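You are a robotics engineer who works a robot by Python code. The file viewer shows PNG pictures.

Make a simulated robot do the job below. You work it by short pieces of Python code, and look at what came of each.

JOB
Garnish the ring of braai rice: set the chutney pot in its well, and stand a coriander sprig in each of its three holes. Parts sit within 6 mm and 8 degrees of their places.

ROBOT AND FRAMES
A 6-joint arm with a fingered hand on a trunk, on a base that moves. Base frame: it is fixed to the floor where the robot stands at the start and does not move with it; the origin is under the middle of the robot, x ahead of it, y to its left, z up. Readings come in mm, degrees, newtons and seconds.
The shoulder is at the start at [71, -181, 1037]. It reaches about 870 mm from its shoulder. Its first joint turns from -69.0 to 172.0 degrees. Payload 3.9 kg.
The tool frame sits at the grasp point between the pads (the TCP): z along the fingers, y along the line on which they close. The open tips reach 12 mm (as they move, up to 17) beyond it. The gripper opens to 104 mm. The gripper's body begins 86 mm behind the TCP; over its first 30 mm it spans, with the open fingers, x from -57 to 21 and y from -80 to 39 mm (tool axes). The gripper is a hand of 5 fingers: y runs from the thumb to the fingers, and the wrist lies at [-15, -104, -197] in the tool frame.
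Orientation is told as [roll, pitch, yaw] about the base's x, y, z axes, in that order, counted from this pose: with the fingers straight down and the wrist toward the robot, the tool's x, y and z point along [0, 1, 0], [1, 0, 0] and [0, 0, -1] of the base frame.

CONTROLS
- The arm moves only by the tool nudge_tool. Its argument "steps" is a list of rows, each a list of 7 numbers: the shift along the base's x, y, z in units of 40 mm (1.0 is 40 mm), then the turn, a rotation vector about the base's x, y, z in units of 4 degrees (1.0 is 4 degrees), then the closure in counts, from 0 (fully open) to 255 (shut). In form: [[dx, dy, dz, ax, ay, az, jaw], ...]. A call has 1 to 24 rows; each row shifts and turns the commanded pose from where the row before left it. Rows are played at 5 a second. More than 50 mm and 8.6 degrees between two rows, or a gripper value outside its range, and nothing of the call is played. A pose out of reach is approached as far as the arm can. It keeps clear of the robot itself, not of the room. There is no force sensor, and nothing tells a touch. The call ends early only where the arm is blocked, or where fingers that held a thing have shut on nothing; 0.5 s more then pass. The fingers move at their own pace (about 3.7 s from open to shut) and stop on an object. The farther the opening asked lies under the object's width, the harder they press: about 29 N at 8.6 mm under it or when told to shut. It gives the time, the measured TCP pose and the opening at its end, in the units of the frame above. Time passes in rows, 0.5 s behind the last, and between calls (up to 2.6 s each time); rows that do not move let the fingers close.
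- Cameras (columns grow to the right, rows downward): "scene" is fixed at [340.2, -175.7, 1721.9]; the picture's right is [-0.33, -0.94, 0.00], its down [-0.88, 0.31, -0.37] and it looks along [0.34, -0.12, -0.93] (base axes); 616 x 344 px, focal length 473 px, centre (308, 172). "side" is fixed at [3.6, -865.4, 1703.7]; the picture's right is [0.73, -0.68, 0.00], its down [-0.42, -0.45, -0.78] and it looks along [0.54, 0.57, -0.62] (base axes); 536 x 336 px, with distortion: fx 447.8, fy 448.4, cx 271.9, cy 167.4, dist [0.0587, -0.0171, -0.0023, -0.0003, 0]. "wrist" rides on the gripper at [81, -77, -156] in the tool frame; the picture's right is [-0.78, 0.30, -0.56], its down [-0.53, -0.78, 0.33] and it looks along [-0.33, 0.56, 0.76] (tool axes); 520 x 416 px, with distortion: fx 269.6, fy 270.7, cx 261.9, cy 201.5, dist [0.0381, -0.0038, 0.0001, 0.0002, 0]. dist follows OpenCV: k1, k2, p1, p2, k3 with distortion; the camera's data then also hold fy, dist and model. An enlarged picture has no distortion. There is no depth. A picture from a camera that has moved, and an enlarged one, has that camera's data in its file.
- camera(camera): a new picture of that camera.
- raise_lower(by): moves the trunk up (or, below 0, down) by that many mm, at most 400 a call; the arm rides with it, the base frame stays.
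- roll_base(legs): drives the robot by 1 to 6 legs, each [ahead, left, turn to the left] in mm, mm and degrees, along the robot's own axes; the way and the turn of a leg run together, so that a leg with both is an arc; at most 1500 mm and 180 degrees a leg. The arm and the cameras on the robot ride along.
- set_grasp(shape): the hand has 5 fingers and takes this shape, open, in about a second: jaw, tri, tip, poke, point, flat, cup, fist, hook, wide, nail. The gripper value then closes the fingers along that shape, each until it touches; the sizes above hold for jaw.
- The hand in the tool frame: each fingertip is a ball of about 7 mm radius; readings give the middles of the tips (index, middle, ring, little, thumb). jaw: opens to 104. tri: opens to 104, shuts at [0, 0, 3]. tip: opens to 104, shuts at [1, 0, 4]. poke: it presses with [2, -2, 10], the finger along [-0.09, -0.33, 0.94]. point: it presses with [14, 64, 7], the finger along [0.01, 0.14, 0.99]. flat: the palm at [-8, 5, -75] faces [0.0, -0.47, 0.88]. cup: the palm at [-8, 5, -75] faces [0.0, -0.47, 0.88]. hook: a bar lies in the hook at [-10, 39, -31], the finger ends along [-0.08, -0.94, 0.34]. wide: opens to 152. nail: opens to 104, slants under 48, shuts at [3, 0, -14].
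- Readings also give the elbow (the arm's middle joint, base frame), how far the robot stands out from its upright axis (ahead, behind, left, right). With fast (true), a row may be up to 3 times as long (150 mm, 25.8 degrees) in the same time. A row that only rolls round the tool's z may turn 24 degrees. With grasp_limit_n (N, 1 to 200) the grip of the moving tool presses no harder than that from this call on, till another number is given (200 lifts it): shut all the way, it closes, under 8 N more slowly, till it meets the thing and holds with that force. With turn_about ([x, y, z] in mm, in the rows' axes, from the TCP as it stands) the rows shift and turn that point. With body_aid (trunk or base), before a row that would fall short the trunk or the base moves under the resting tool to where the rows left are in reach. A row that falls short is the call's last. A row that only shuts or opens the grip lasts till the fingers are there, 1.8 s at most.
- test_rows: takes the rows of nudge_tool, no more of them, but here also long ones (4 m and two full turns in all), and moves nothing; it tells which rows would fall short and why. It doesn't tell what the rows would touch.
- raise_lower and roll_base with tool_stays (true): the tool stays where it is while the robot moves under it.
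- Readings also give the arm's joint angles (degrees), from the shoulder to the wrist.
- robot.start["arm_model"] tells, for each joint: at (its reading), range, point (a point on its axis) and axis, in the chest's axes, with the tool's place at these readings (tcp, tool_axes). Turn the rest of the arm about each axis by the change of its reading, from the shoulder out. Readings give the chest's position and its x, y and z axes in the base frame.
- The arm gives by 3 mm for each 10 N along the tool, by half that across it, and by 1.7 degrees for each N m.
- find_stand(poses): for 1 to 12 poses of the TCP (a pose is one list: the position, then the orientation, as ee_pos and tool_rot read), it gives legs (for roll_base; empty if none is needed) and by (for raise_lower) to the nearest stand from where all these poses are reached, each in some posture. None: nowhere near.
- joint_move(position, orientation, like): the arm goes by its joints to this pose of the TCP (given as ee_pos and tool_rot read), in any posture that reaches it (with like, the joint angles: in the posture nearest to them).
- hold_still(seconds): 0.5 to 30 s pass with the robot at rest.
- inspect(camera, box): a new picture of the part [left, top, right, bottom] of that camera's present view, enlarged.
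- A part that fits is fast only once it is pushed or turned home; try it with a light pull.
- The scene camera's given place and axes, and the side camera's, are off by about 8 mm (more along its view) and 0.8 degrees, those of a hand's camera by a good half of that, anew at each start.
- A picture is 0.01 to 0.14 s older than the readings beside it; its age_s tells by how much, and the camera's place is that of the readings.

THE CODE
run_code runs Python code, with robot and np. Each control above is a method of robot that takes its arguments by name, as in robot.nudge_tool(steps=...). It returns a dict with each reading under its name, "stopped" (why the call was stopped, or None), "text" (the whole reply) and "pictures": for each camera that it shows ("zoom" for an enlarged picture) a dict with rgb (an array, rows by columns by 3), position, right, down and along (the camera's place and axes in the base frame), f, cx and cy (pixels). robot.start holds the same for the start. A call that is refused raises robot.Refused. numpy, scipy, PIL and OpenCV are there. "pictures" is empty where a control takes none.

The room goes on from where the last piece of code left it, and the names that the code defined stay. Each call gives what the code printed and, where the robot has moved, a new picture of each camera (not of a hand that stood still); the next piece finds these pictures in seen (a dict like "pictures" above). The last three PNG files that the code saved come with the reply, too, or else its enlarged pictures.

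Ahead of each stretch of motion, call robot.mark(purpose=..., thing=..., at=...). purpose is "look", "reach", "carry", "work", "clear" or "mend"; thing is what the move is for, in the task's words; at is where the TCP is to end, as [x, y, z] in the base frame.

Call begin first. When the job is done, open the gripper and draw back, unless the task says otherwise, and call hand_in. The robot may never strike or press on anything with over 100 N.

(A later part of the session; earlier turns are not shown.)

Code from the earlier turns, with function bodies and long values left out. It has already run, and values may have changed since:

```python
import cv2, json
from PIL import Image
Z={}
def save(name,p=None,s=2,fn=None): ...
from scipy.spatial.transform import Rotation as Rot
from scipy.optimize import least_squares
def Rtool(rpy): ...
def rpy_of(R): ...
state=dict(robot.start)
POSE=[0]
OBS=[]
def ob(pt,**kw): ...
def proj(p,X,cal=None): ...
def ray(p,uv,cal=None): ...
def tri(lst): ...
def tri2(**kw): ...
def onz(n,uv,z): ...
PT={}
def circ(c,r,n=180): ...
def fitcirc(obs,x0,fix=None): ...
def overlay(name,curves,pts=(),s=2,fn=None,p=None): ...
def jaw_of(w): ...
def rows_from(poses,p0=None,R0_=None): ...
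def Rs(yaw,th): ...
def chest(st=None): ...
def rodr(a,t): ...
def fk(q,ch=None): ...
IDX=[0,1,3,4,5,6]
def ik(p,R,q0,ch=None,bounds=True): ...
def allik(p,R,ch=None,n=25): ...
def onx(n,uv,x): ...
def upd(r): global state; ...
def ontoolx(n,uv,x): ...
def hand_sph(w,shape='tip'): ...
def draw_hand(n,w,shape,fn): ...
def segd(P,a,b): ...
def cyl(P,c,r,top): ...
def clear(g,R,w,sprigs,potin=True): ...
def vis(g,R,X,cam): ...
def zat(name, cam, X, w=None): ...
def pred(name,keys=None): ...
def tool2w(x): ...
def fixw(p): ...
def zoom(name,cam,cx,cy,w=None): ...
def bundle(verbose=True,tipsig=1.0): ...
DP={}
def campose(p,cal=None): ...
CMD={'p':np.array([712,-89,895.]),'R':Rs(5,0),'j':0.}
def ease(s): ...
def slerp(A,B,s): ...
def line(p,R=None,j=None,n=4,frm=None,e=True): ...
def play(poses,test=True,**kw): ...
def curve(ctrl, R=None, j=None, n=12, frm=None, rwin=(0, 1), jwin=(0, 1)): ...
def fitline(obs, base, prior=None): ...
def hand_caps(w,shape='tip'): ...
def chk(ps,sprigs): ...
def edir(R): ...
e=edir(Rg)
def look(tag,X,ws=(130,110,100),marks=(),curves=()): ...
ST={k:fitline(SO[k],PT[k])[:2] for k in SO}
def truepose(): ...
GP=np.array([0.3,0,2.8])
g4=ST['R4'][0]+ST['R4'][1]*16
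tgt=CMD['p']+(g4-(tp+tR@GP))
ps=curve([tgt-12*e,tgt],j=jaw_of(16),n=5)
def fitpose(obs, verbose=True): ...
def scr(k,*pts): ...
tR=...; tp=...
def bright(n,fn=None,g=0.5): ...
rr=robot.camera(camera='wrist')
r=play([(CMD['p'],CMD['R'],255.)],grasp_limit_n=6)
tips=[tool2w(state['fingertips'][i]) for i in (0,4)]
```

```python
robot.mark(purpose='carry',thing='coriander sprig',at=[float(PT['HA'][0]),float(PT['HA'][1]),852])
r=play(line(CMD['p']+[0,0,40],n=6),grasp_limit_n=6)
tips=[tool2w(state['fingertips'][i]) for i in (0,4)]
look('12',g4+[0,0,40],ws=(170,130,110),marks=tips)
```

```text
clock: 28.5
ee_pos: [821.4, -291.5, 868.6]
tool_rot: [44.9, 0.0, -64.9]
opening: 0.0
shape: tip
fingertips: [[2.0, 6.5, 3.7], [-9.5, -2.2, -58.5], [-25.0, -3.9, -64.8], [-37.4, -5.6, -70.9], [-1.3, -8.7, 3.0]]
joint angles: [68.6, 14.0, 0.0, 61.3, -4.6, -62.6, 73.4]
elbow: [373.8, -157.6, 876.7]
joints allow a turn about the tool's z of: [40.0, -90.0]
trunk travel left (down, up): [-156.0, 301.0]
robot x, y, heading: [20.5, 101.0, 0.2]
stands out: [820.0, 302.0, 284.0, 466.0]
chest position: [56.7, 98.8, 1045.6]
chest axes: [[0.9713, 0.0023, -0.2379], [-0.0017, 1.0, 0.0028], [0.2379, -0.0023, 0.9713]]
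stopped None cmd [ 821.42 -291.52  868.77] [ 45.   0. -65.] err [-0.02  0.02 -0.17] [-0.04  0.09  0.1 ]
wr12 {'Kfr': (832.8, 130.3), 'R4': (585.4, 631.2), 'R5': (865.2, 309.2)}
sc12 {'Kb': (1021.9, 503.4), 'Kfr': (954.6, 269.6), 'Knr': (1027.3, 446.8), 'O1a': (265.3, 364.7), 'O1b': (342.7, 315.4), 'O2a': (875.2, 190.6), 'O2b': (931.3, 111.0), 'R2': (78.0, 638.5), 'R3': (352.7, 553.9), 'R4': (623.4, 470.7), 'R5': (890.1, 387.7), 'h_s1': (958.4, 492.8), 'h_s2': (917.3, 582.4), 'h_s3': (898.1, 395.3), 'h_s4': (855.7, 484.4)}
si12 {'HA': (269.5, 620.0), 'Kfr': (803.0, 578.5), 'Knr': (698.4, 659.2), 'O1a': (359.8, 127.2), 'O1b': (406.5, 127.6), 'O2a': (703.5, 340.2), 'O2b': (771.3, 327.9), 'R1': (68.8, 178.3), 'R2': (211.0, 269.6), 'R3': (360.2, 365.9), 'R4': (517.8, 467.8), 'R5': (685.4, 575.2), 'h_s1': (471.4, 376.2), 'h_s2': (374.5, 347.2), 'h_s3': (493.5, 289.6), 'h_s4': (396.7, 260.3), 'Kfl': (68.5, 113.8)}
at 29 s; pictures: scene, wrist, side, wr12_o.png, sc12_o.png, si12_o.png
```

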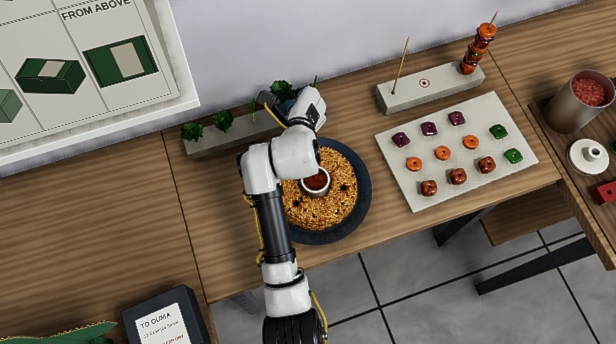

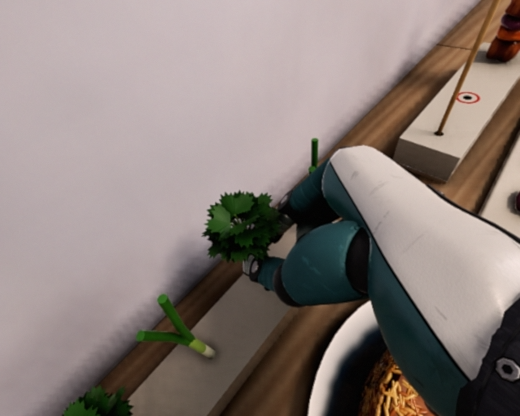

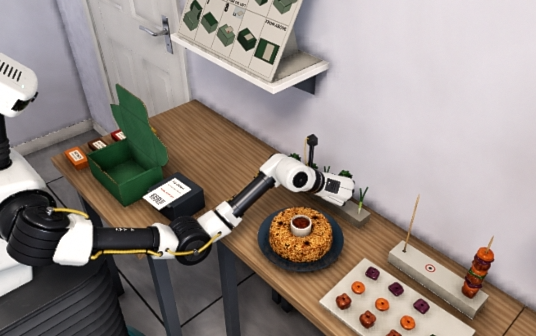

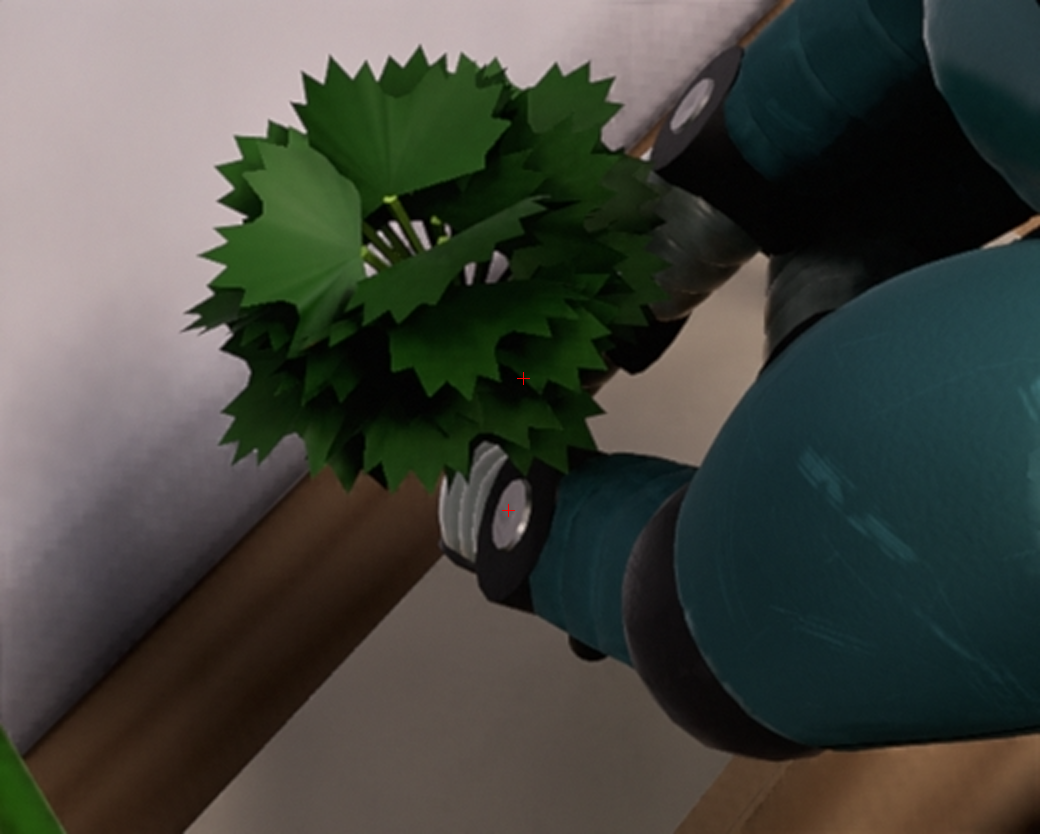

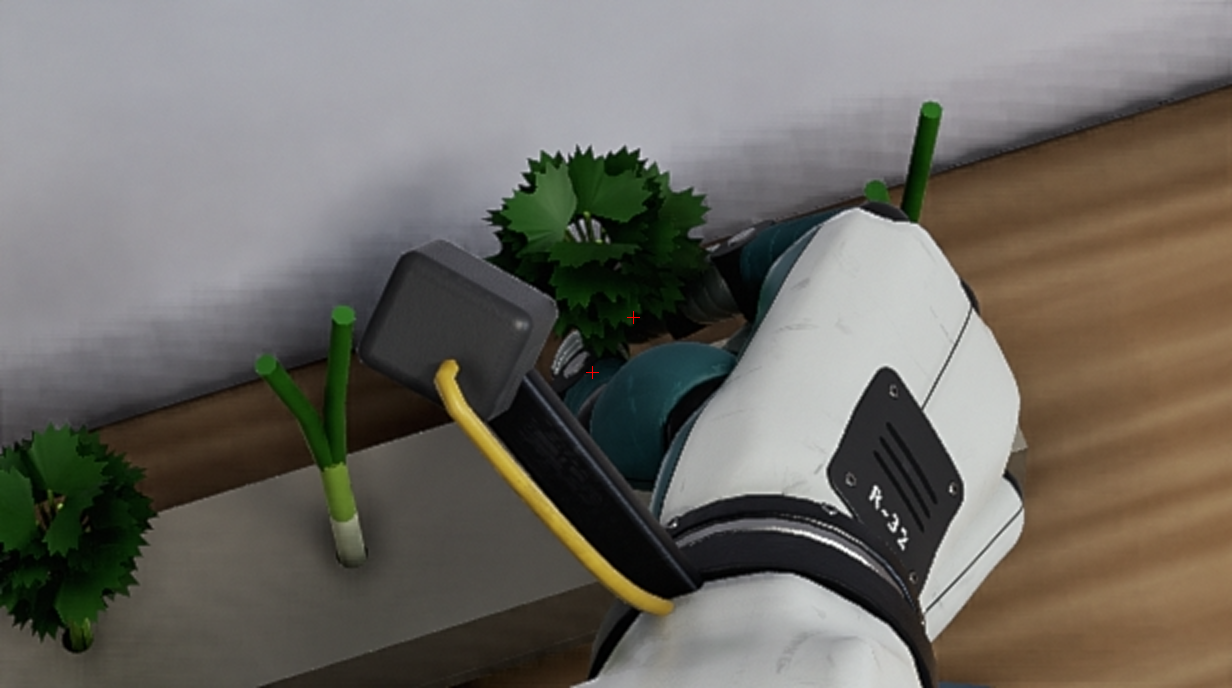

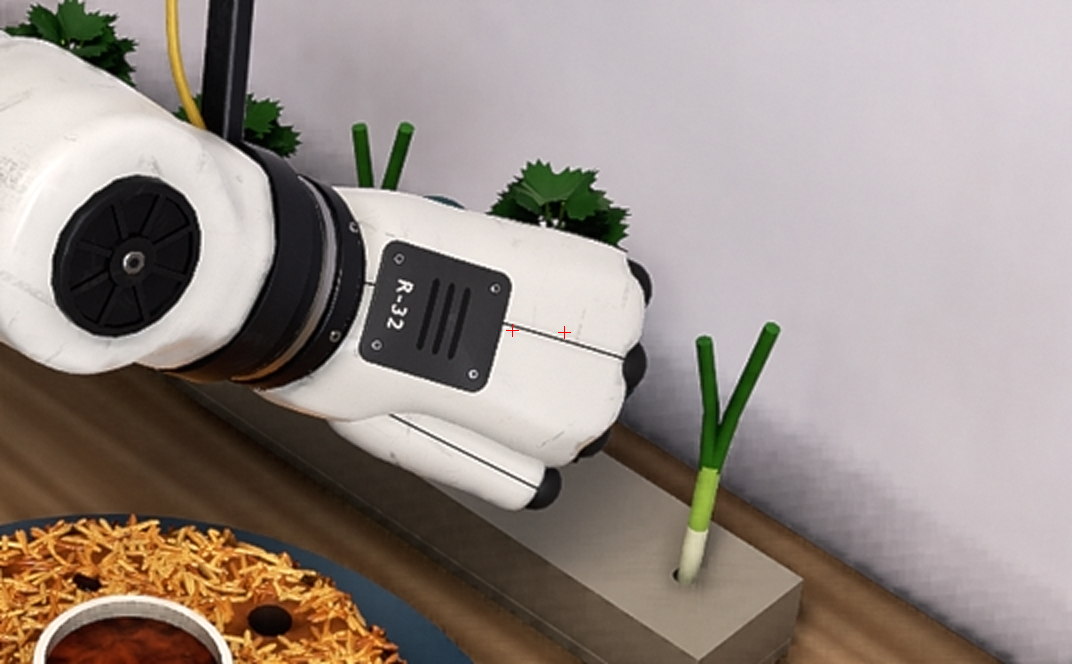

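```python
zat('wr12b','wrist',g4+[0,0,40],170)
a=cv2.cvtColor(Z['wr12']['rgb'],cv2.COLOR_RGB2GRAY); b=cv2.cvtColor(Z['wr12b']['rgb'],cv2.COLOR_RGB2GRAY)
Image.fromarray(cv2.resize(np.dstack([a,b,b]),None,fx=2,fy=2)).save('diff.png')
tp,tR=fitpose(scr('sc12',(953.5,489),(913,578),(893.5,391),(851,480))+scr('si12',(473.5,373.5),(376.5,344.5),(495.5,288),(399,258.5)))
print('thumb IP',ontoolx('wr12',(511,514),10),'iPIP',ontoolx('wr12',(693,106),11))
def hand_caps(w,shape='tip'):
    a=np.clip(w/26.,0,1.5)
    it=np.array([1,7+w/2,3.5]); th=np.array([0,-7.5-w/2,2.5])
    ik_=np.array([12,26,-78.]); ip=np.array([4,22+15*a,-34]); idp=np.array([1.5,17+13.5*a,-9.5])
    tm=np.array([0,-20-9*a,-51.]); ti=np.array([0,-19-12*a,-20.])
    caps=[(it,idp,7.5),(idp,ip,8),(ip,ik_,9.5),(th,ti,8.5),(ti,tm,11),(tm,np.array([8,-36,-92.]),14)]
    caps+=[([-9,-4,-48],[-9,2,-33],8),([-9,2,-33],[-9,27,-35],8.5),([-9,27,-35],[-9,30,-78],9.5)]
    caps+=[([-24.6,-7.6,-55],[-26,-3,-40],8),([-26,-3,-40],[-27,22,-41],8.5),([-27,22,-41],[-29,26,-79],9.5)]
    caps+=[([-36,-7.4,-62],[-39,-5,-48],8),([-39,-5,-48],[-43,17,-43],8.5),([-43,17,-43],[-48,20,-80],9.5)]
    for x,k in ((10,[24,-80]),(-9,[27,-78]),(-29,[25,-79]),(-45,[18,-82])):
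        caps.append(([x,k[0],k[1]],[x*0.7-5,-35,-118],14))
    caps.append(([-15,-62,-142],[-15,-104,-197],42))
    caps.append(([85,-85,-170],[85,-95,-180],22))
    return [(np.array(a,float),np.array(b,float),r) for a,b,r in caps]
for h,others in (('HA',[]),('HC',['HA']),('HB',['HA','HC'])):
    for yaw in (20,10,0,-10,-20,-70,-80,-90,-100):
        g=PT[h]+[0,0,50]; R=Rs(yaw,45); q,er=ik(g-R@GP,R,[60,20,0,70,20,-80,40])
        print(h,yaw,clear(PT[h]+[0,0,17],R,20,others),[[vis(g,R,g-[0,0,d],c) for d in (20,40)] for c in('scene','side')],np.round(q[IDX]),round(er,1))
```

```text
d [ 1.3   0.44 -0.33  0.    0.03 -0.  ] maxres 0.14297784927577062 true [ 822.7  -291.06  868.27] true-cmd [ 1.28  0.46 -0.5 ] [-0.04  0.12  0.1 ]
thumb IP [ 10.   -17.7  -17.03] iPIP [ 11.    27.21 -28.47]
HA 20 {'wall': 126, 'onion': 54, 'rack': 63, 'ring': 7, 'pot': 5} [[-2, 3], [0, 13]] [ 95.  33.  21.  61. -96. -23.] 26.0
HA 10 {'wall': 138, 'onion': 65, 'rack': 71, 'ring': 7, 'pot': 2} [[-3, 1], [-2, 11]] [ 94.  34.  21.  61. -93. -17.] 5.0
HA 0 {'wall': 147, 'onion': 76, 'rack': 77, 'ring': 7, 'pot': 1} [[-5, 0], [-3, 8]] [ 75.  37.  53.  69. -89.   5.] 0.0
HA -10 {'wall': 152, 'onion': 83, 'rack': 79, 'ring': 7, 'pot': -1} [[-6, -1], [-17, -21]] [ 64.  40.  70.  68. -82.  20.] 0.0
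HA -20 {'wall': 157, 'onion': 87, 'rack': 81, 'ring': 7, 'pot': -1} [[-7, -2], [-34, -39]] [ 57.  41.  81.  62. -76.  34.] 0.0
HA -70 {'wall': 176, 'onion': 112, 'rack': 91, 'ring': 7, 'pot': -6} [[-1, -6], [-8, -11]] [ 49.  22.  99.  -1. -83.  81.] 0.0
HA -80 {'wall': 179, 'onion': 115, 'rack': 94, 'ring': 7, 'pot': -10} [[0, -4], [-7, -4]] [ 51.  16.  96. -14. -86.  86.] 0.0
HA -90 {'wall': 182, 'onion': 117, 'rack': 97, 'ring': 7, 'pot': -10} [[0, -2], [-9, 4]] [ 54.  11.  92. -27. -87.  92.] 0.0
HA -100 {'wall': 179, 'onion': 120, 'rack': 94, 'ring': 7, 'pot': -10} [[0, 0], [-2, 7]] [ 56.   7.  86. -37. -90. 100.] 0.0
HC 20 {'wall': 211, 'onion': 148, 'sprig': 43, 'rack': 137, 'ring': 7, 'pot': 9} [[-2, 3], [-2, 10]] [  93.   41.   22.   65. -107.  -26.] 1.9
HC 10 {'wall': 223, 'onion': 157, 'sprig': 49, 'rack': 150, 'ring': 7, 'pot': 11} [[-2, 1], [-5, 8]] [ 70.  48.  56.  84. -99.  -3.] 0.0
HC 0 {'wall': 233, 'onion': 161, 'sprig': 53, 'rack': 155, 'ring': 7, 'pot': 14} [[-3, 0], [-5, 4]] [ 57.  54.  71.  90. -87.  10.] 0.0
HC -10 {'wall': 237, 'onion': 166, 'sprig': 58, 'rack': 157, 'ring': 7, 'pot': 17} [[-4, -2], [-14, -19]] [ 45.  61.  83.  91. -73.  23.] 0.0
HC -20 {'wall': 243, 'onion': 173, 'sprig': 62, 'rack': 159, 'ring': 7, 'pot': 20} [[-5, -3], [-26, -37]] [ 34.  68.  94.  88. -59.  38.] 0.0
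HC -70 {'wall': 261, 'onion': 191, 'sprig': 71, 'rack': 173, 'ring': 7, 'pot': 12} [[-3, -6], [-11, -5]] [ 29.  50. 117.  19. -80. 101.] 0.0
HC -80 {'wall': 264, 'onion': 193, 'sprig': 68, 'rack': 176, 'ring': 7, 'pot': 9} [[-2, -4], [-8, -2]] [ 35.  37. 115.   4. -91.  99.] 0.0
HC -90 {'wall': 267, 'onion': 196, 'sprig': 65, 'rack': 179, 'ring': 7, 'pot': 7} [[-2, -1], [-6, 0]] [ 40.  27. 111. -11. -96.  98.] 0.0
HC -100 {'wall': 265, 'onion': 195, 'sprig': 63, 'rack': 176, 'ring': 7, 'pot': 5} [[-2, 1], [-1, 4]] [ 44.  20. 106. -24. -99.  99.] 0.0
HB 20 {'wall': 211, 'onion': 142, 'sprig': -9, 'rack': 136, 'ring': 6, 'pot': -10} [[-4, -1], [-2, 11]] [  63.   43.   72.   88. -100.    5.] 0.0
HB 10 {'wall': 223, 'onion': 153, 'sprig': -20, 'rack': 149, 'ring': 6, 'pot': -10} [[-4, -3], [-4, 10]] [ 54.  48.  84.  89. -89.  15.] 0.0
HB 0 {'wall': 232, 'onion': 165, 'sprig': -30, 'rack': 154, 'ring': 6, 'pot': -10} [[-4, -4], [-6, -9]] [ 46.  53.  94.  87. -78.  27.] 0.0
HB -10 {'wall': 237, 'onion': 173, 'sprig': -31, 'rack': 156, 'ring': 6, 'pot': -10} [[-5, -5], [-26, -35]] [ 38.  57. 103.  81. -68.  40.] 0.0
HB -20 {'wall': 242, 'onion': 178, 'sprig': -21, 'rack': 159, 'ring': 6, 'pot': 0} [[-5, -6], [-29, -32]] [ 31.  60. 111.  71. -61.  56.] 0.0
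HB -70 {'wall': 261, 'onion': 194, 'sprig': 28, 'rack': 173, 'ring': 6, 'pot': 1} [[-4, 0], [-10, -7]] [ 38.  19. 122.  -5. -95.  84.] 0.0
HB -80 {'wall': 264, 'onion': 197, 'sprig': 31, 'rack': 176, 'ring': 6, 'pot': 4} [[-4, 1], [-9, 2]] [ 41.  10. 118. -20. -97.  83.] 0.0
HB -90 {'wall': 267, 'onion': 197, 'sprig': 37, 'rack': 178, 'ring': 6, 'pot': 7} [[-4, 1], [-5, 4]] [ 44.   3. 113. -34. -97.  86.] 0.0
HB -100 {'wall': 264, 'onion': 194, 'sprig': 43, 'rack': 176, 'ring': 6, 'pot': 9} [[-4, 1], [0, 9]] [ 46.  -1. 107. -45. -98.  92.] 0.0
at 29 s; pictures: diff.png
```

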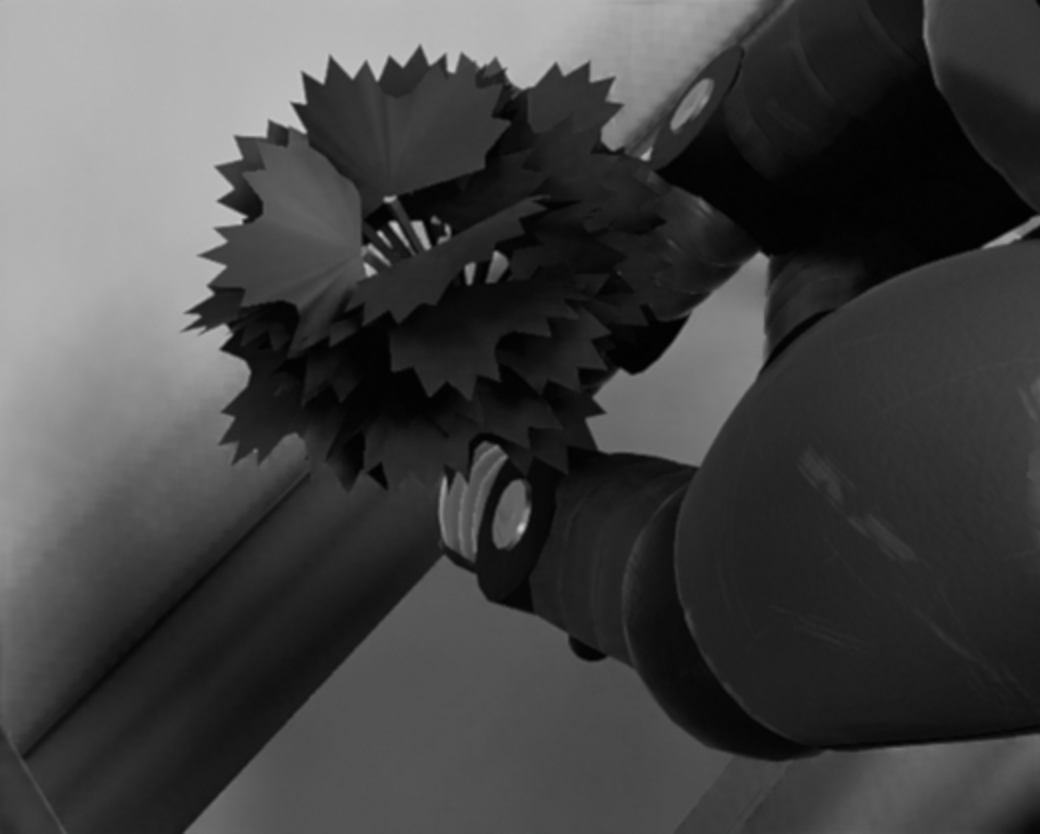

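```python
Rp=Rs(1,45); off=np.array([0.9,0.6,-0.2])
hov=PT['HA']+[0,0,50]-Rp@GP-off
ps=curve([CMD['p']+[-12,-4,18],[750,-296,890],hov],R=Rp,n=15,rwin=(0.1,1))
chk(ps,['R1','R2']); print(max(np.linalg.norm(r[3:6])*4 for r in rows_from(ps)))
robot.mark(purpose='carry',thing='coriander sprig',at=[float(hov[0]),float(hov[1]),852])
r=play(ps,grasp_limit_n=5)
if r:
    tips=[tool2w(state['fingertips'][i]) for i in (0,4)]
    look('13',PT['HA']+[0,0,45],ws=(190,130,100),marks=tips+[PT['HA']])
```

```text
[ 820.5  -291.81  870.09] 0 {'wall': 57, 'onion': 14, 'sprig': 92, 'rack': 49, 'ring': 47, 'pot': 68} [ 68.  14.  62.  -4. -63.  73.] 0.0
[ 817.61 -292.59  873.6 ] 0 {'wall': 59, 'onion': 15, 'sprig': 94, 'rack': 52, 'ring': 48, 'pot': 71} [ 68.  15.  63.  -4. -64.  73.] 0.0
[ 812.37 -293.62  878.29] 0 {'wall': 65, 'onion': 18, 'sprig': 97, 'rack': 57, 'ring': 49, 'pot': 72} [ 67.  15.  65.  -3. -65.  73.] 0.0
[ 804.52 -294.62  882.89] 0 {'wall': 72, 'onion': 20, 'sprig': 100, 'rack': 61, 'ring': 51, 'pot': 76} [ 67.  18.  68.   5. -66.  67.] 0.0
[ 794.35 -295.36  886.35] 0 {'wall': 82, 'onion': 24, 'sprig': 104, 'rack': 65, 'ring': 52, 'pot': 78} [ 65.  21.  71.  13. -68.  61.] 0.0
[ 782.59 -295.73  888.19] 0 {'wall': 92, 'onion': 31, 'sprig': 109, 'rack': 68, 'ring': 53, 'pot': 74} [ 65.  24.  73.  23. -70.  55.] 0.0
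[ 770.   -295.89  888.73] 0 {'wall': 103, 'onion': 38, 'sprig': 114, 'rack': 71, 'ring': 52, 'pot': 71} [ 64.  28.  74.  33. -71.  48.] 0.0
[ 757.17 -296.19  888.73] 0 {'wall': 114, 'onion': 45, 'sprig': 121, 'rack': 75, 'ring': 49, 'pot': 68} [ 64.  31.  73.  42. -73.  41.] 0.0
[ 744.57 -296.59  888.35] 0 {'wall': 125, 'onion': 53, 'sprig': 127, 'rack': 81, 'ring': 44, 'pot': 60} [ 65.  34.  71.  51. -75.  33.] 0.0
[ 732.68 -297.05  887.74] 0 {'wall': 132, 'onion': 60, 'sprig': 132, 'rack': 87, 'ring': 42, 'pot': 53} [ 67.  36.  68.  58. -78.  26.] 0.0
[ 721.93 -297.51  887.01] 0 {'wall': 139, 'onion': 67, 'sprig': 138, 'rack': 93, 'ring': 42, 'pot': 46} [ 69.  37.  64.  63. -81.  19.] 0.0
[ 712.79 -297.93  886.28] 0 {'wall': 144, 'onion': 73, 'sprig': 143, 'rack': 97, 'ring': 41, 'pot': 39} [ 71.  37.  60.  66. -85.  12.] 0.0
[ 705.71 -298.27  885.65] 0 {'wall': 146, 'onion': 77, 'sprig': 147, 'rack': 98, 'ring': 40, 'pot': 33} [ 74.  37.  56.  68. -87.   7.] 0.0
[ 701.13 -298.5   885.22] 0 {'wall': 148, 'onion': 79, 'sprig': 150, 'rack': 99, 'ring': 40, 'pot': 30} [ 75.  37.  53.  69. -89.   4.] 0.0
[ 699.5  -298.59  885.06] 0 {'wall': 149, 'onion': 80, 'sprig': 151, 'rack': 100, 'ring': 40, 'pot': 29} [ 76.  37.  51.  69. -90.   3.] 0.0
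7.322469135802476
clock: 32.6
ee_pos: [700.3, -297.8, 883.9]
tool_rot: [45.0, 0.3, 1.0]
opening: 0.6
shape: tip
fingertips: [[0.9, 8.9, 4.1], [-9.1, -2.9, -57.2], [-25.0, -5.0, -63.9], [-37.0, -5.7, -69.9], [0.1, -8.5, 3.0]]
joint angles: [75.4, 36.9, 0.0, 53.4, 68.6, -90.2, 4.4]
elbow: [338.4, -278.4, 937.5]
joints allow a turn about the tool's z of: [70.0, -10.0]
trunk travel left (down, up): [-156.0, 301.0]
robot x, y, heading: [20.5, 101.0, 0.2]
stands out: [723.0, 302.0, 284.0, 609.0]
chest position: [56.1, 98.3, 1045.3]
chest axes: [[0.9714, 0.0026, -0.2376], [-0.0018, 1.0, 0.0037], [0.2376, -0.0032, 0.9714]]
stopped None cmd [ 699.5  -298.59  885.06] [45.  0.  1.] err [ 0.8   0.79 -1.16] [-0.01  0.3  -0.  ]
wr13 {'HA': (557.0, 562.7), 'R3': (431.8, 8.1), 'R4': (714.4, 49.4), 'R5': (1037.1, 95.4)}
sc13 {'HA': (612.5, 432.2), 'Kb': (805.1, 51.0), 'R3': (135.9, 101.5), 'R4': (406.6, 18.3), 'h_s1': (1099.1, 28.2), 'h_s2': (1217.9, 81.5), 'h_s3': (1025.1, 12.1), 'h_s4': (1146.1, 65.8)}
si13 {'HA': (527.7, 457.8), 'HB': (164.4, 517.9), 'Kb': (986.2, 575.2), 'Knr': (997.2, 500.7), 'O2a': (1002.8, 151.5), 'R2': (463.6, 74.3), 'R3': (627.0, 179.7), 'R4': (799.5, 291.2), 'R5': (983.0, 408.8), 'h_s1': (881.6, 326.2), 'h_s2': (865.2, 363.0), 'h_s3': (831.9, 236.2), 'h_s4': (815.0, 271.0), 'pot': (33.0, 30.9), 'Kbl': (193.3, 44.5)}
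at 33 s; pictures: scene, wrist, side, wr13_o.png, sc13_o.png, si13_o.png
```

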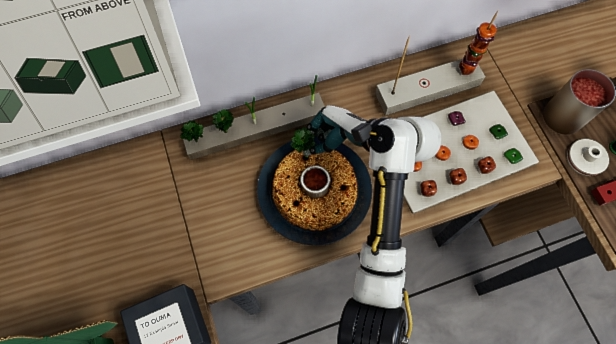

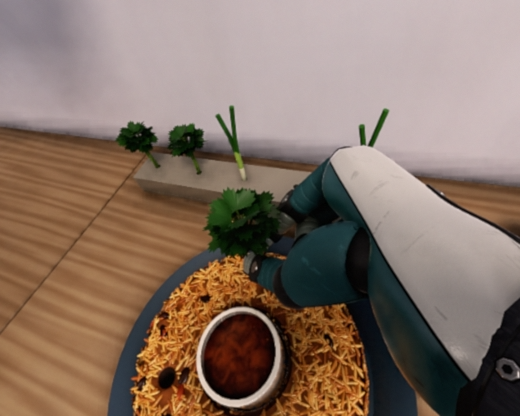

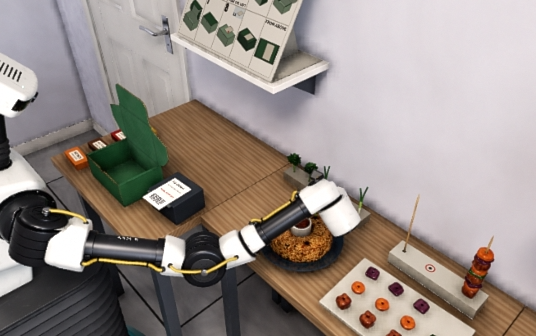

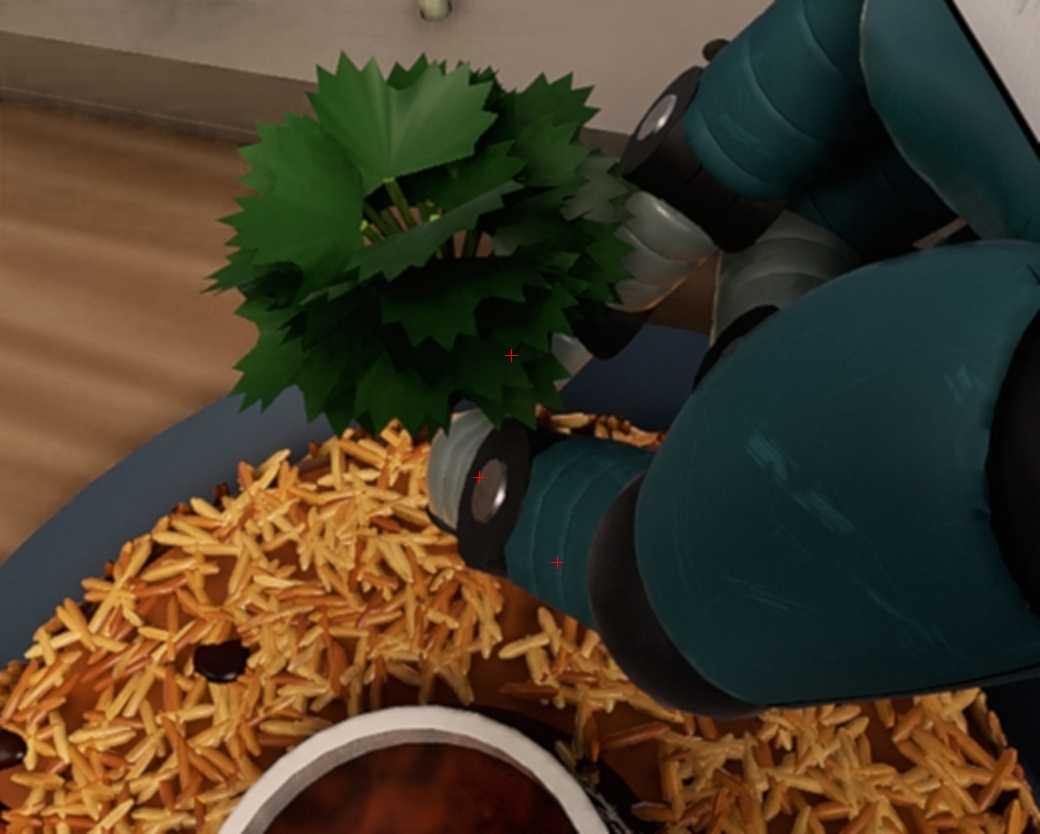

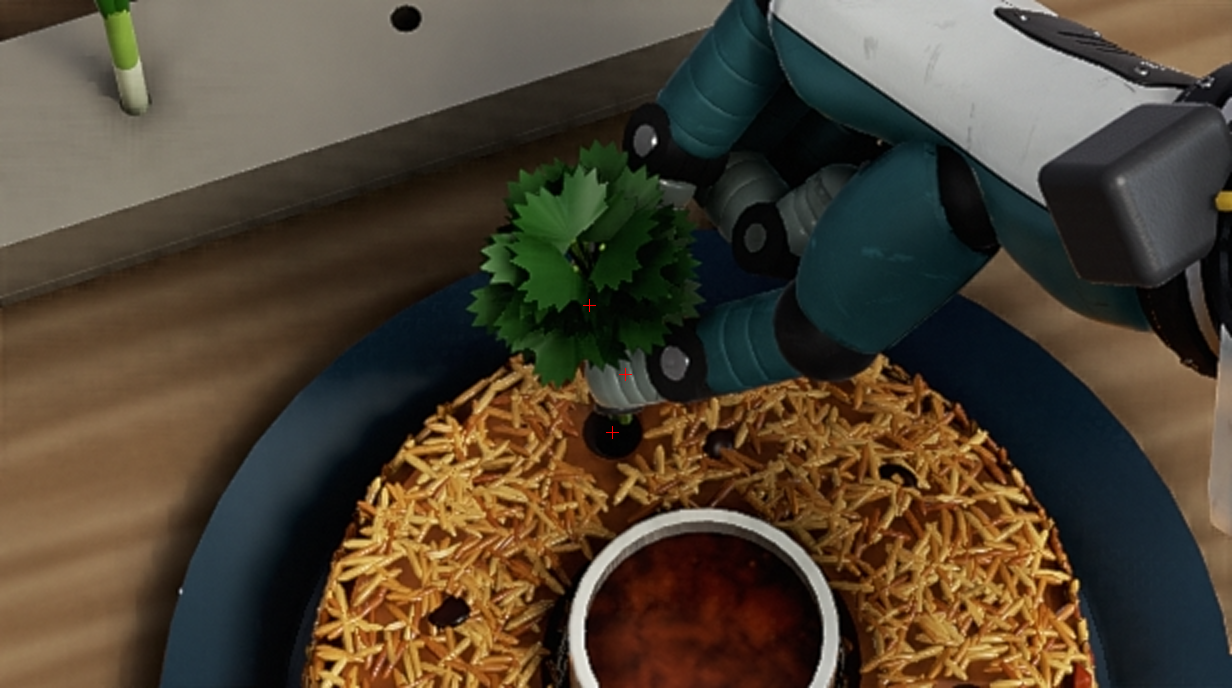

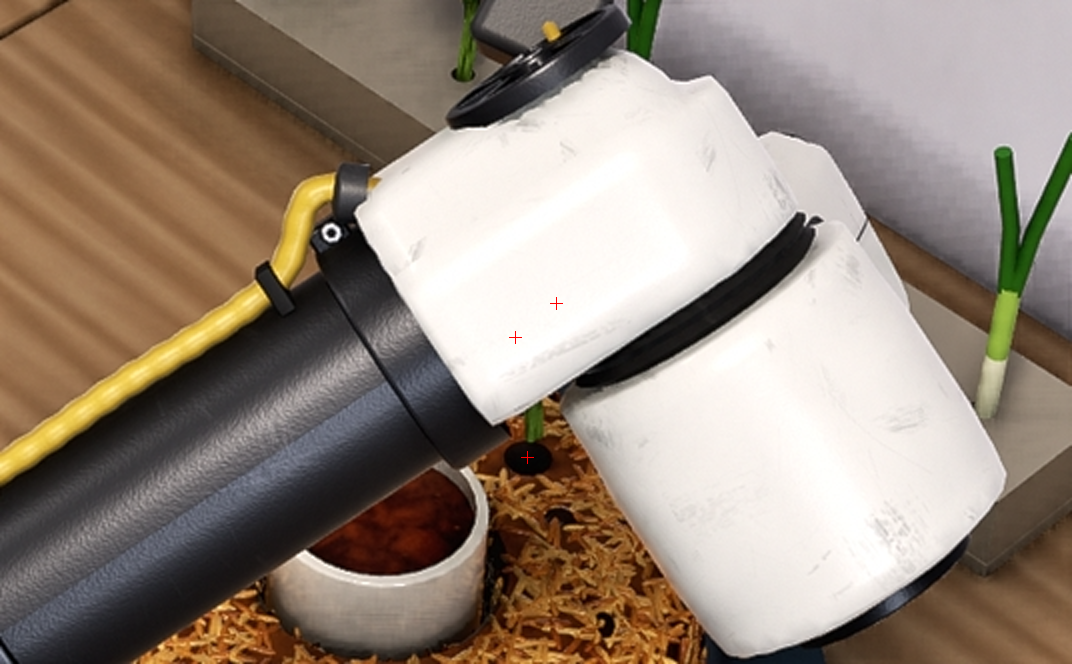

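```python
def crop(n,X,half=45,s=8,g=0.7):
    p=Z[n]; uv=proj(p,X); l,t=int(uv[0]-half),int(uv[1]-half)
    im=(255*(p['rgb'][t:t+2*half,l:l+2*half]/255.)**g).astype(np.uint8)
    return cv2.resize(im,None,fx=s,fy=s,interpolation=cv2.INTER_CUBIC),(l,t)
CROP={}
def footlook(tag,X,half=38):
    zat('sc'+tag,'scene',X,103); zat('si'+tag,'side',X,90)
    a,o1=crop('sc'+tag,X,half); b,o2=crop('si'+tag,X,half); CROP[tag]=(o1,o2,a.shape[1])
    Image.fromarray(np.hstack([a,b])).save('foot'+tag+'.png')
def uncrop(tag,u,v):
    o1,o2,w=CROP[tag]
    return ('sc'+tag,(2*(o1[0]+u/8),2*(o1[1]+v/8))) if u<w else ('si'+tag,(2*(o2[0]+(u-w)/8),2*(o2[1]+v/8)))
footlook('13f',PT['HA']+[0,0,10])
```

```text
at 33 s; pictures: foot13f.png
```

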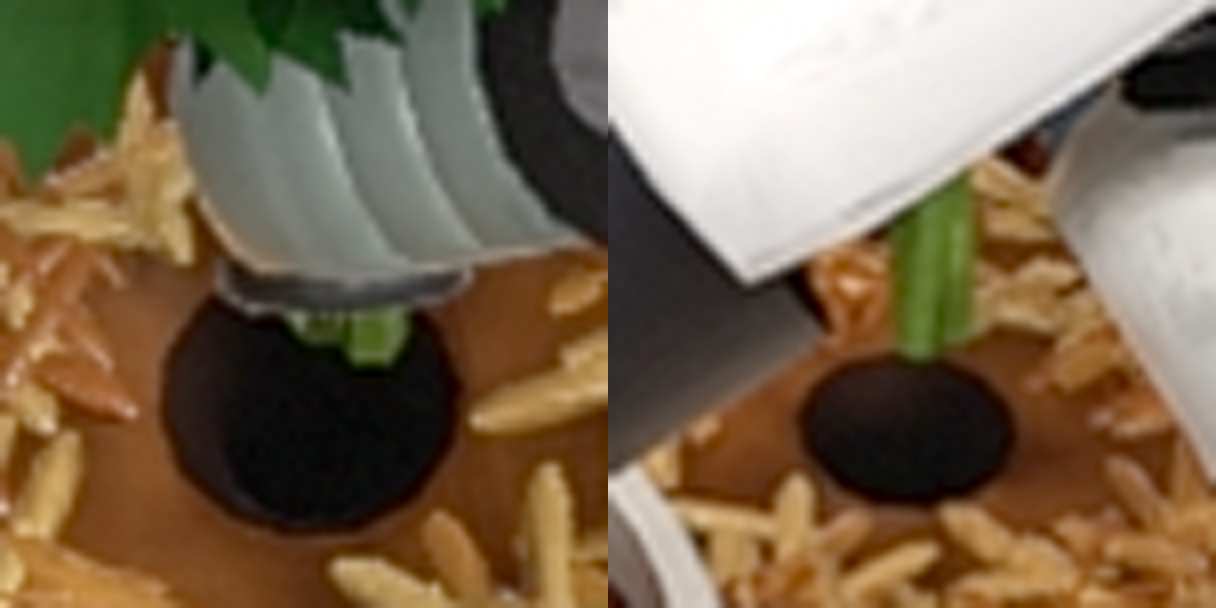

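```python
def tric(tag,a,b): return tri2(**dict([uncrop(tag,*a),uncrop(tag,*b)]))
F,res=tric('13f',(352,313),(932,336)); H,res2=tric('13f',(311,402),(908,430)); print('foot',F,res,'hole',H,res2,'diff',F-H)
tp,tR=fitpose([('R3','wr13',(435,9)),('h_s3','sc13',(1018,18)),('h_s4','sc13',(1143,70))])
print('grip',tp+tR@GP-H)
for nm,kw in [('leafbase',dict(wr13=(389,181),sc13=(571,243))),('b2',dict(wr13=(363,228),sc13=(577,270))),('b3',dict(wr13=(436,217),sc13=(603,247)))]:
    X,res=tri2(**kw); print(nm,X-H,res)
```

```text
foot [ 699.91 -297.58  842.24] [0.03 0.03] hole [ 700.41 -295.87  833.01] [0.09 0.09] diff [-0.5  -1.7   9.23]
d [-0.13  1.1  -0.38  0.   -0.1  -0.07] maxres 0.4449570927556233 true [ 700.17 -296.7   883.52] true-cmd [ 0.67  1.89 -1.54] [-0.    0.2  -0.07]
grip [-0.29  1.37 48.75]
leafbase [ 3.32  7.15 93.06] [0.19 0.19]
b2 [-2.46  7.93 92.49] [0.08 0.08]
b3 [ 1.13  1.26 91.33] [0.13 0.13]
at 33 s; pictures: none, as the robot has not moved
```

```python
def insert_path(F,H,u,depth,frac=0.85,n=7):
    u=np.array(u,float); u/=np.linalg.norm(u); ax=np.cross(u,[0,0,1.]); dR=Rot.from_rotvec(ax*frac).as_matrix()
    R0_=CMD['R']; R1=dR@R0_; ft=(F-CMD['p'])@R0_   # foot in commanded tool frame
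    out=[]; h0=F[2]-H[2]
    for i in range(1,n+1):
        s=ease(i/n); z=h0+(-depth-h0)*s; a=min(1,i/2.)
        f=np.r_[F[:2]+(H[:2]-F[:2])*a,H[2]+z]; R=slerp(R0_,R1,min(1,i/3.)); out.append((f-R@ft,R,CMD['j']))
    return out
ps=insert_path(F,H,np.array([0.7,5.4,92.3])-(F-H),23,n=8)
chk(ps,[])
robot.mark(purpose='carry',thing='coriander sprig',at=[float(a) for a in ps[-1][0]])
r=play(ps,grasp_limit_n=5)
if r:
    tips=[tool2w(state['fingertips'][i]) for i in (0,4)]
    look('14',PT['HA']+[0,0,15],ws=(190,130,100),marks=tips+[PT['HA'],PT['HB'],PT['HC']])
```

```text
[ 699.58 -298.77  883.64] 0 {'wall': 149, 'onion': 80, 'rack': 98, 'ring': 38, 'pot': 28} [ 76.  37.  50.  70. -90.   3.] 0.0
[ 699.65 -298.95  879.92] 0 {'wall': 149, 'onion': 79, 'rack': 94, 'ring': 35, 'pot': 25} [ 76.  38.  49.  72. -89.   2.] 0.0
[ 699.48 -299.98  874.67] 0 {'wall': 149, 'onion': 79, 'rack': 90, 'ring': 29, 'pot': 21} [ 76.  38.  47.  73. -88.   1.] 0.0
[ 699.48 -299.98  868.76] 0 {'wall': 149, 'onion': 78, 'rack': 87, 'ring': 23, 'pot': 17} [ 76.  38.  47.  73. -88.   0.] 0.0
[ 699.48 -299.98  862.84] 0 {'wall': 149, 'onion': 77, 'rack': 84, 'ring': 18, 'pot': 14} [ 75.  38.  46.  73. -87.  -0.] 0.0
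[ 699.48 -299.98  857.68] 0 {'wall': 149, 'onion': 77, 'rack': 81, 'ring': 12, 'pot': 11} [ 75.  38.  46.  73. -87.  -1.] 0.0
[ 699.48 -299.98  854.03] 0 {'wall': 149, 'onion': 77, 'rack': 80, 'ring': 9, 'pot': 9} [ 75.  37.  46.  74. -87.  -1.] 0.0
[ 699.48 -299.98  852.64] 0 {'wall': 149, 'onion': 77, 'rack': 79, 'ring': 7, 'pot': 8} [ 75.  37.  46.  74. -87.  -2.] 0.0
clock: 34.5
ee_pos: [701.0, -299.3, 852.0]
tool_rot: [49.2, -0.5, 1.1]
opening: 0.6
shape: tip
fingertips: [[0.9, 8.9, 4.1], [-9.1, -2.9, -57.2], [-25.0, -5.0, -63.9], [-37.0, -5.7, -69.9], [0.1, -8.5, 3.0]]
joint angles: [73.8, 37.4, 0.0, 47.8, 73.4, -87.0, 0.1]
elbow: [334.5, -278.7, 931.4]
joints allow a turn about the tool's z of: [70.0, -10.0]
trunk travel left (down, up): [-156.0, 301.0]
robot x, y, heading: [20.5, 101.0, 0.2]
stands out: [723.0, 302.0, 284.0, 621.0]
chest position: [56.1, 98.3, 1045.3]
chest axes: [[0.9714, 0.0026, -0.2376], [-0.0018, 1.0, 0.0038], [0.2376, -0.0033, 0.9714]]
stopped None cmd [ 699.48 -299.98  852.64] [49.14 -0.78  0.97] err [ 1.52  0.68 -0.64] [0.06 0.28 0.13]
wr14 {'HA': (537.0, 485.5)}
sc14 {'HA': (612.5, 366.4), 'HC': (967.9, 647.2), 'R3': (135.9, 35.7), 'h_s1': (1107.0, 45.9), 'h_s2': (1224.9, 100.8), 'h_s3': (1043.5, 28.5), 'h_s4': (1163.9, 84.0)}
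si14 {'HA': (538.5, 373.9), 'HB': (174.7, 434.1), 'HC': (450.2, 642.9), 'Kb': (997.6, 491.5), 'Knr': (1008.6, 416.9), 'O2a': (1014.2, 67.2), 'R3': (637.9, 95.4), 'R4': (810.6, 207.1), 'R5': (994.4, 324.8), 'h_s1': (895.4, 374.5), 'h_s2': (881.6, 420.4), 'h_s3': (850.7, 285.8), 'h_s4': (836.4, 330.0)}
at 35 s; pictures: scene, wrist, side, wr14_o.png, sc14_o.png, si14_o.png
```

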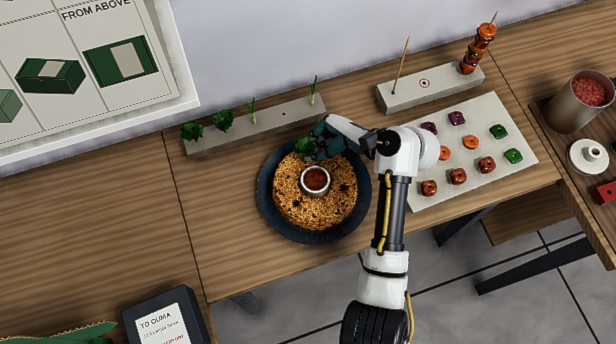

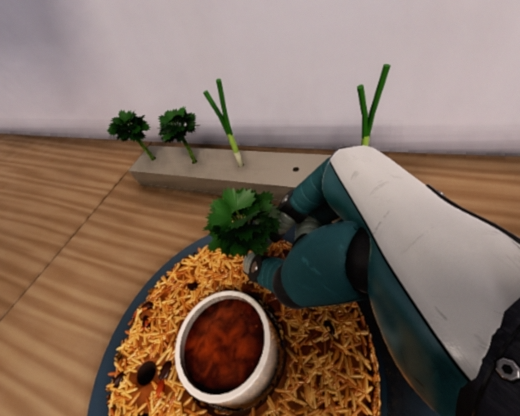

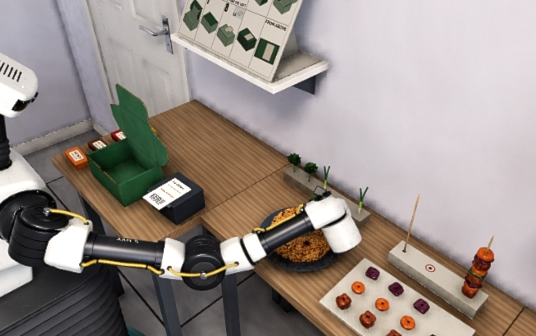

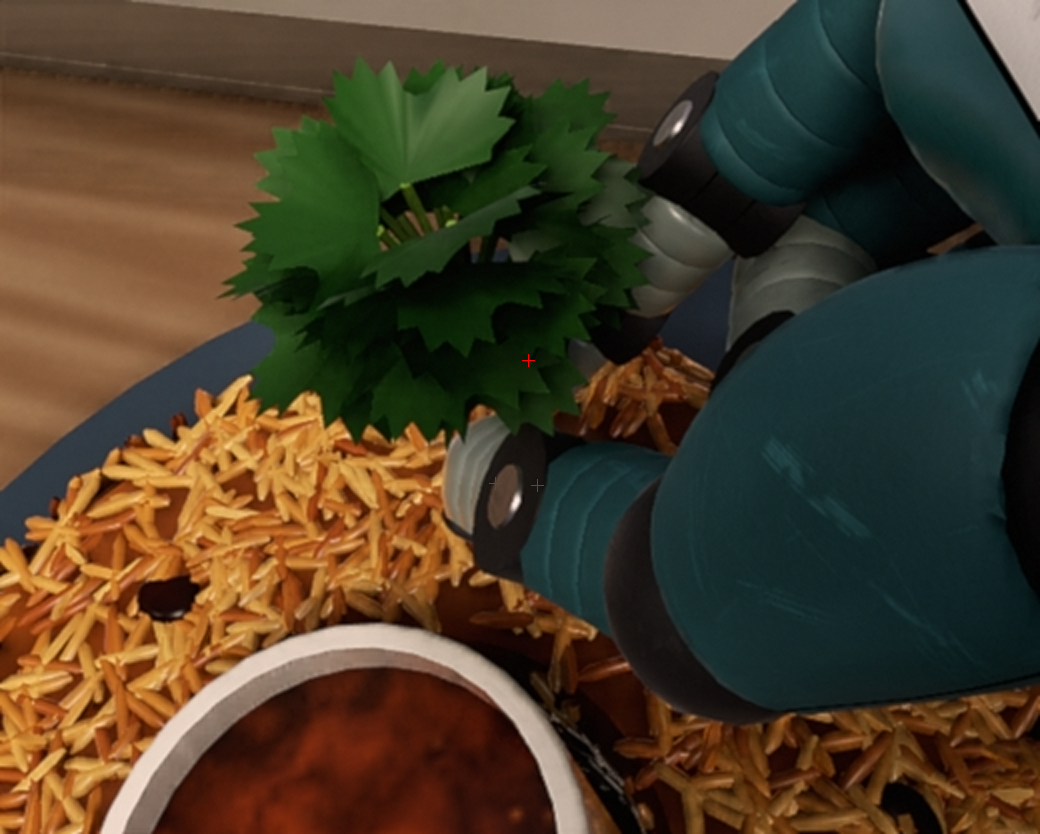

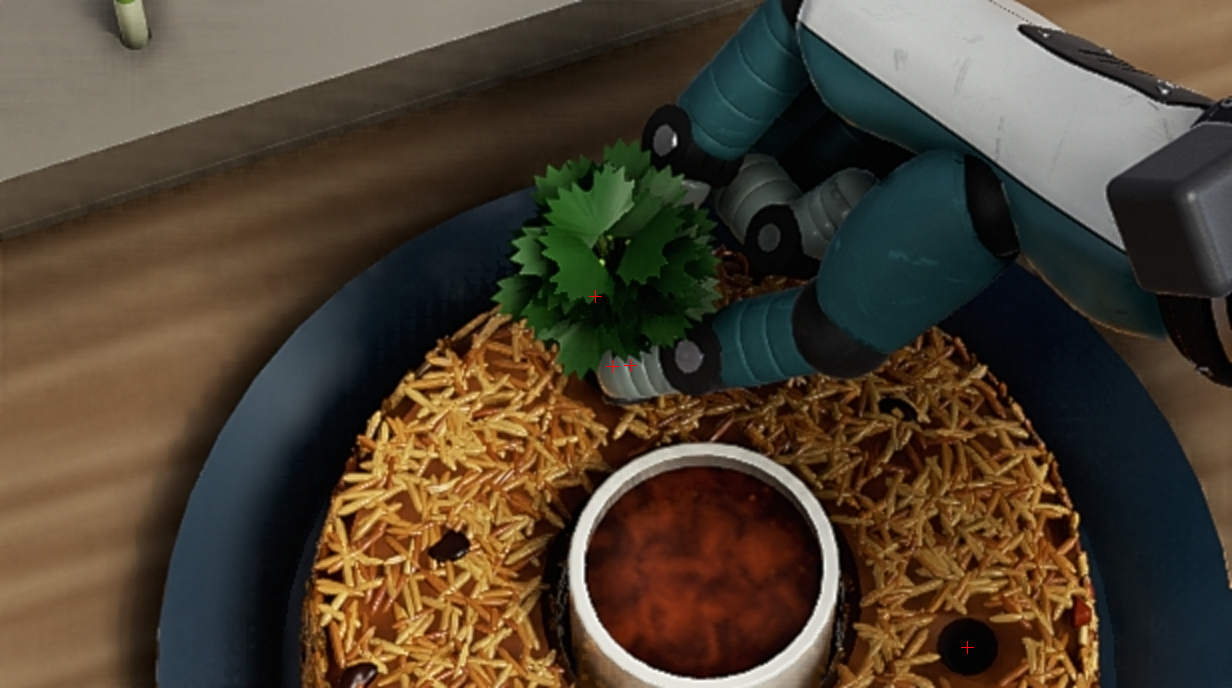

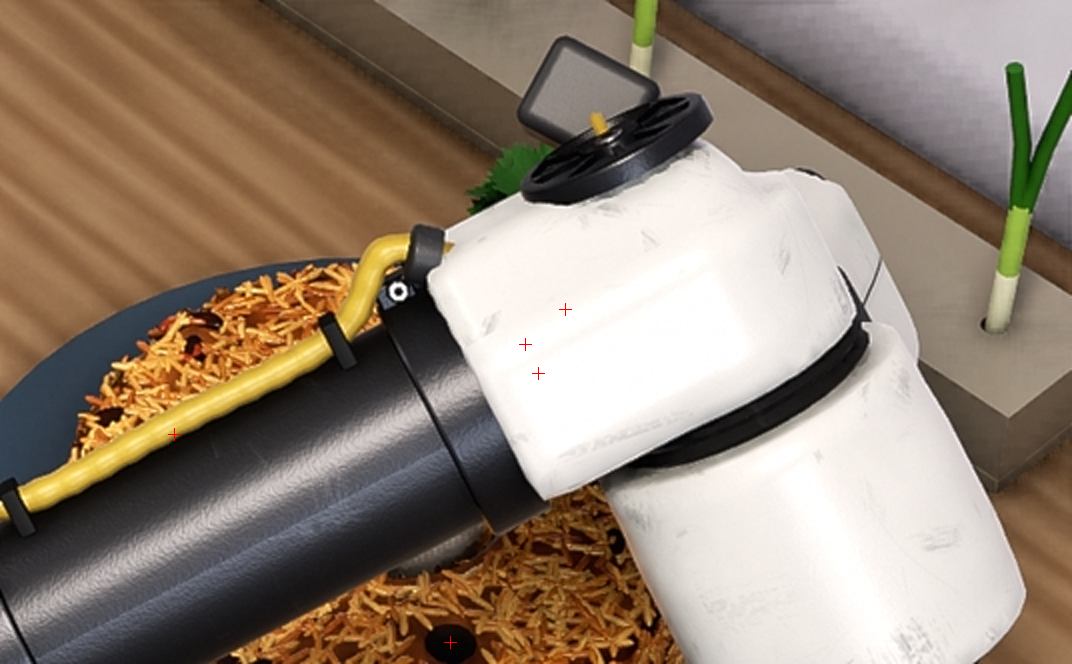

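```python
e=edir(CMD['R'])
robot.mark(purpose='clear',thing='coriander sprig',at=[float(a) for a in CMD['p']-40*e+[8,0,15]])
r=play([(CMD['p'],CMD['R'],jaw_of(18))])
tips=[tool2w(state['fingertips'][i]) for i in (0,4)]
look('15',PT['HA']+[0,0,15],ws=(190,130,100),marks=tips+[PT['HA'],PT['HB'],PT['HC']])
```

```text
clock: 35.8
ee_pos: [701.0, -299.4, 852.2]
tool_rot: [49.2, -0.5, 1.1]
opening: 17.4
shape: tip
fingertips: [[0.0, 17.0, 3.2], [-7.5, -4.0, -48.3], [-25.2, -6.9, -56.0], [-35.8, -8.5, -62.0], [-0.7, -17.7, 3.0]]
joint angles: [73.8, 37.4, 0.0, 47.8, 73.4, -87.0, 0.1]
elbow: [333.4, -279.5, 933.5]
joints allow a turn about the tool's z of: [70.0, -10.0]
trunk travel left (down, up): [-156.0, 301.0]
robot x, y, heading: [20.5, 101.0, 0.2]
stands out: [722.0, 302.0, 284.0, 621.0]
chest position: [56.1, 98.3, 1045.3]
chest axes: [[0.9714, 0.0026, -0.2376], [-0.0018, 1.0, 0.0038], [0.2376, -0.0032, 0.9714]]
stopped None cmd [ 699.48 -299.98  852.64] [49.14 -0.78  0.97] err [ 1.52  0.58 -0.44] [0.06 0.28 0.13]
wr15 {'HA': (536.7, 480.6)}
sc15 {'HA': (612.5, 366.4), 'HC': (967.9, 647.2), 'R3': (135.9, 35.7), 'h_s1': (1107.5, 45.3), 'h_s2': (1225.5, 100.2), 'h_s3': (1044.1, 27.9), 'h_s4': (1164.5, 83.3)}
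si15 {'HA': (538.5, 373.9), 'HB': (174.7, 434.1), 'HC': (450.2, 642.9), 'Kb': (997.6, 491.5), 'Knr': (1008.6, 416.9), 'O2a': (1014.2, 67.2), 'R3': (637.9, 95.4), 'R4': (810.6, 207.1), 'R5': (994.4, 324.8), 'h_s1': (895.8, 374.1), 'h_s2': (882.0, 420.0), 'h_s3': (851.1, 285.4), 'h_s4': (836.9, 329.6)}
at 36 s; pictures: scene, wrist, side, wr15_o.png, sc15_o.png, si15_o.png
```

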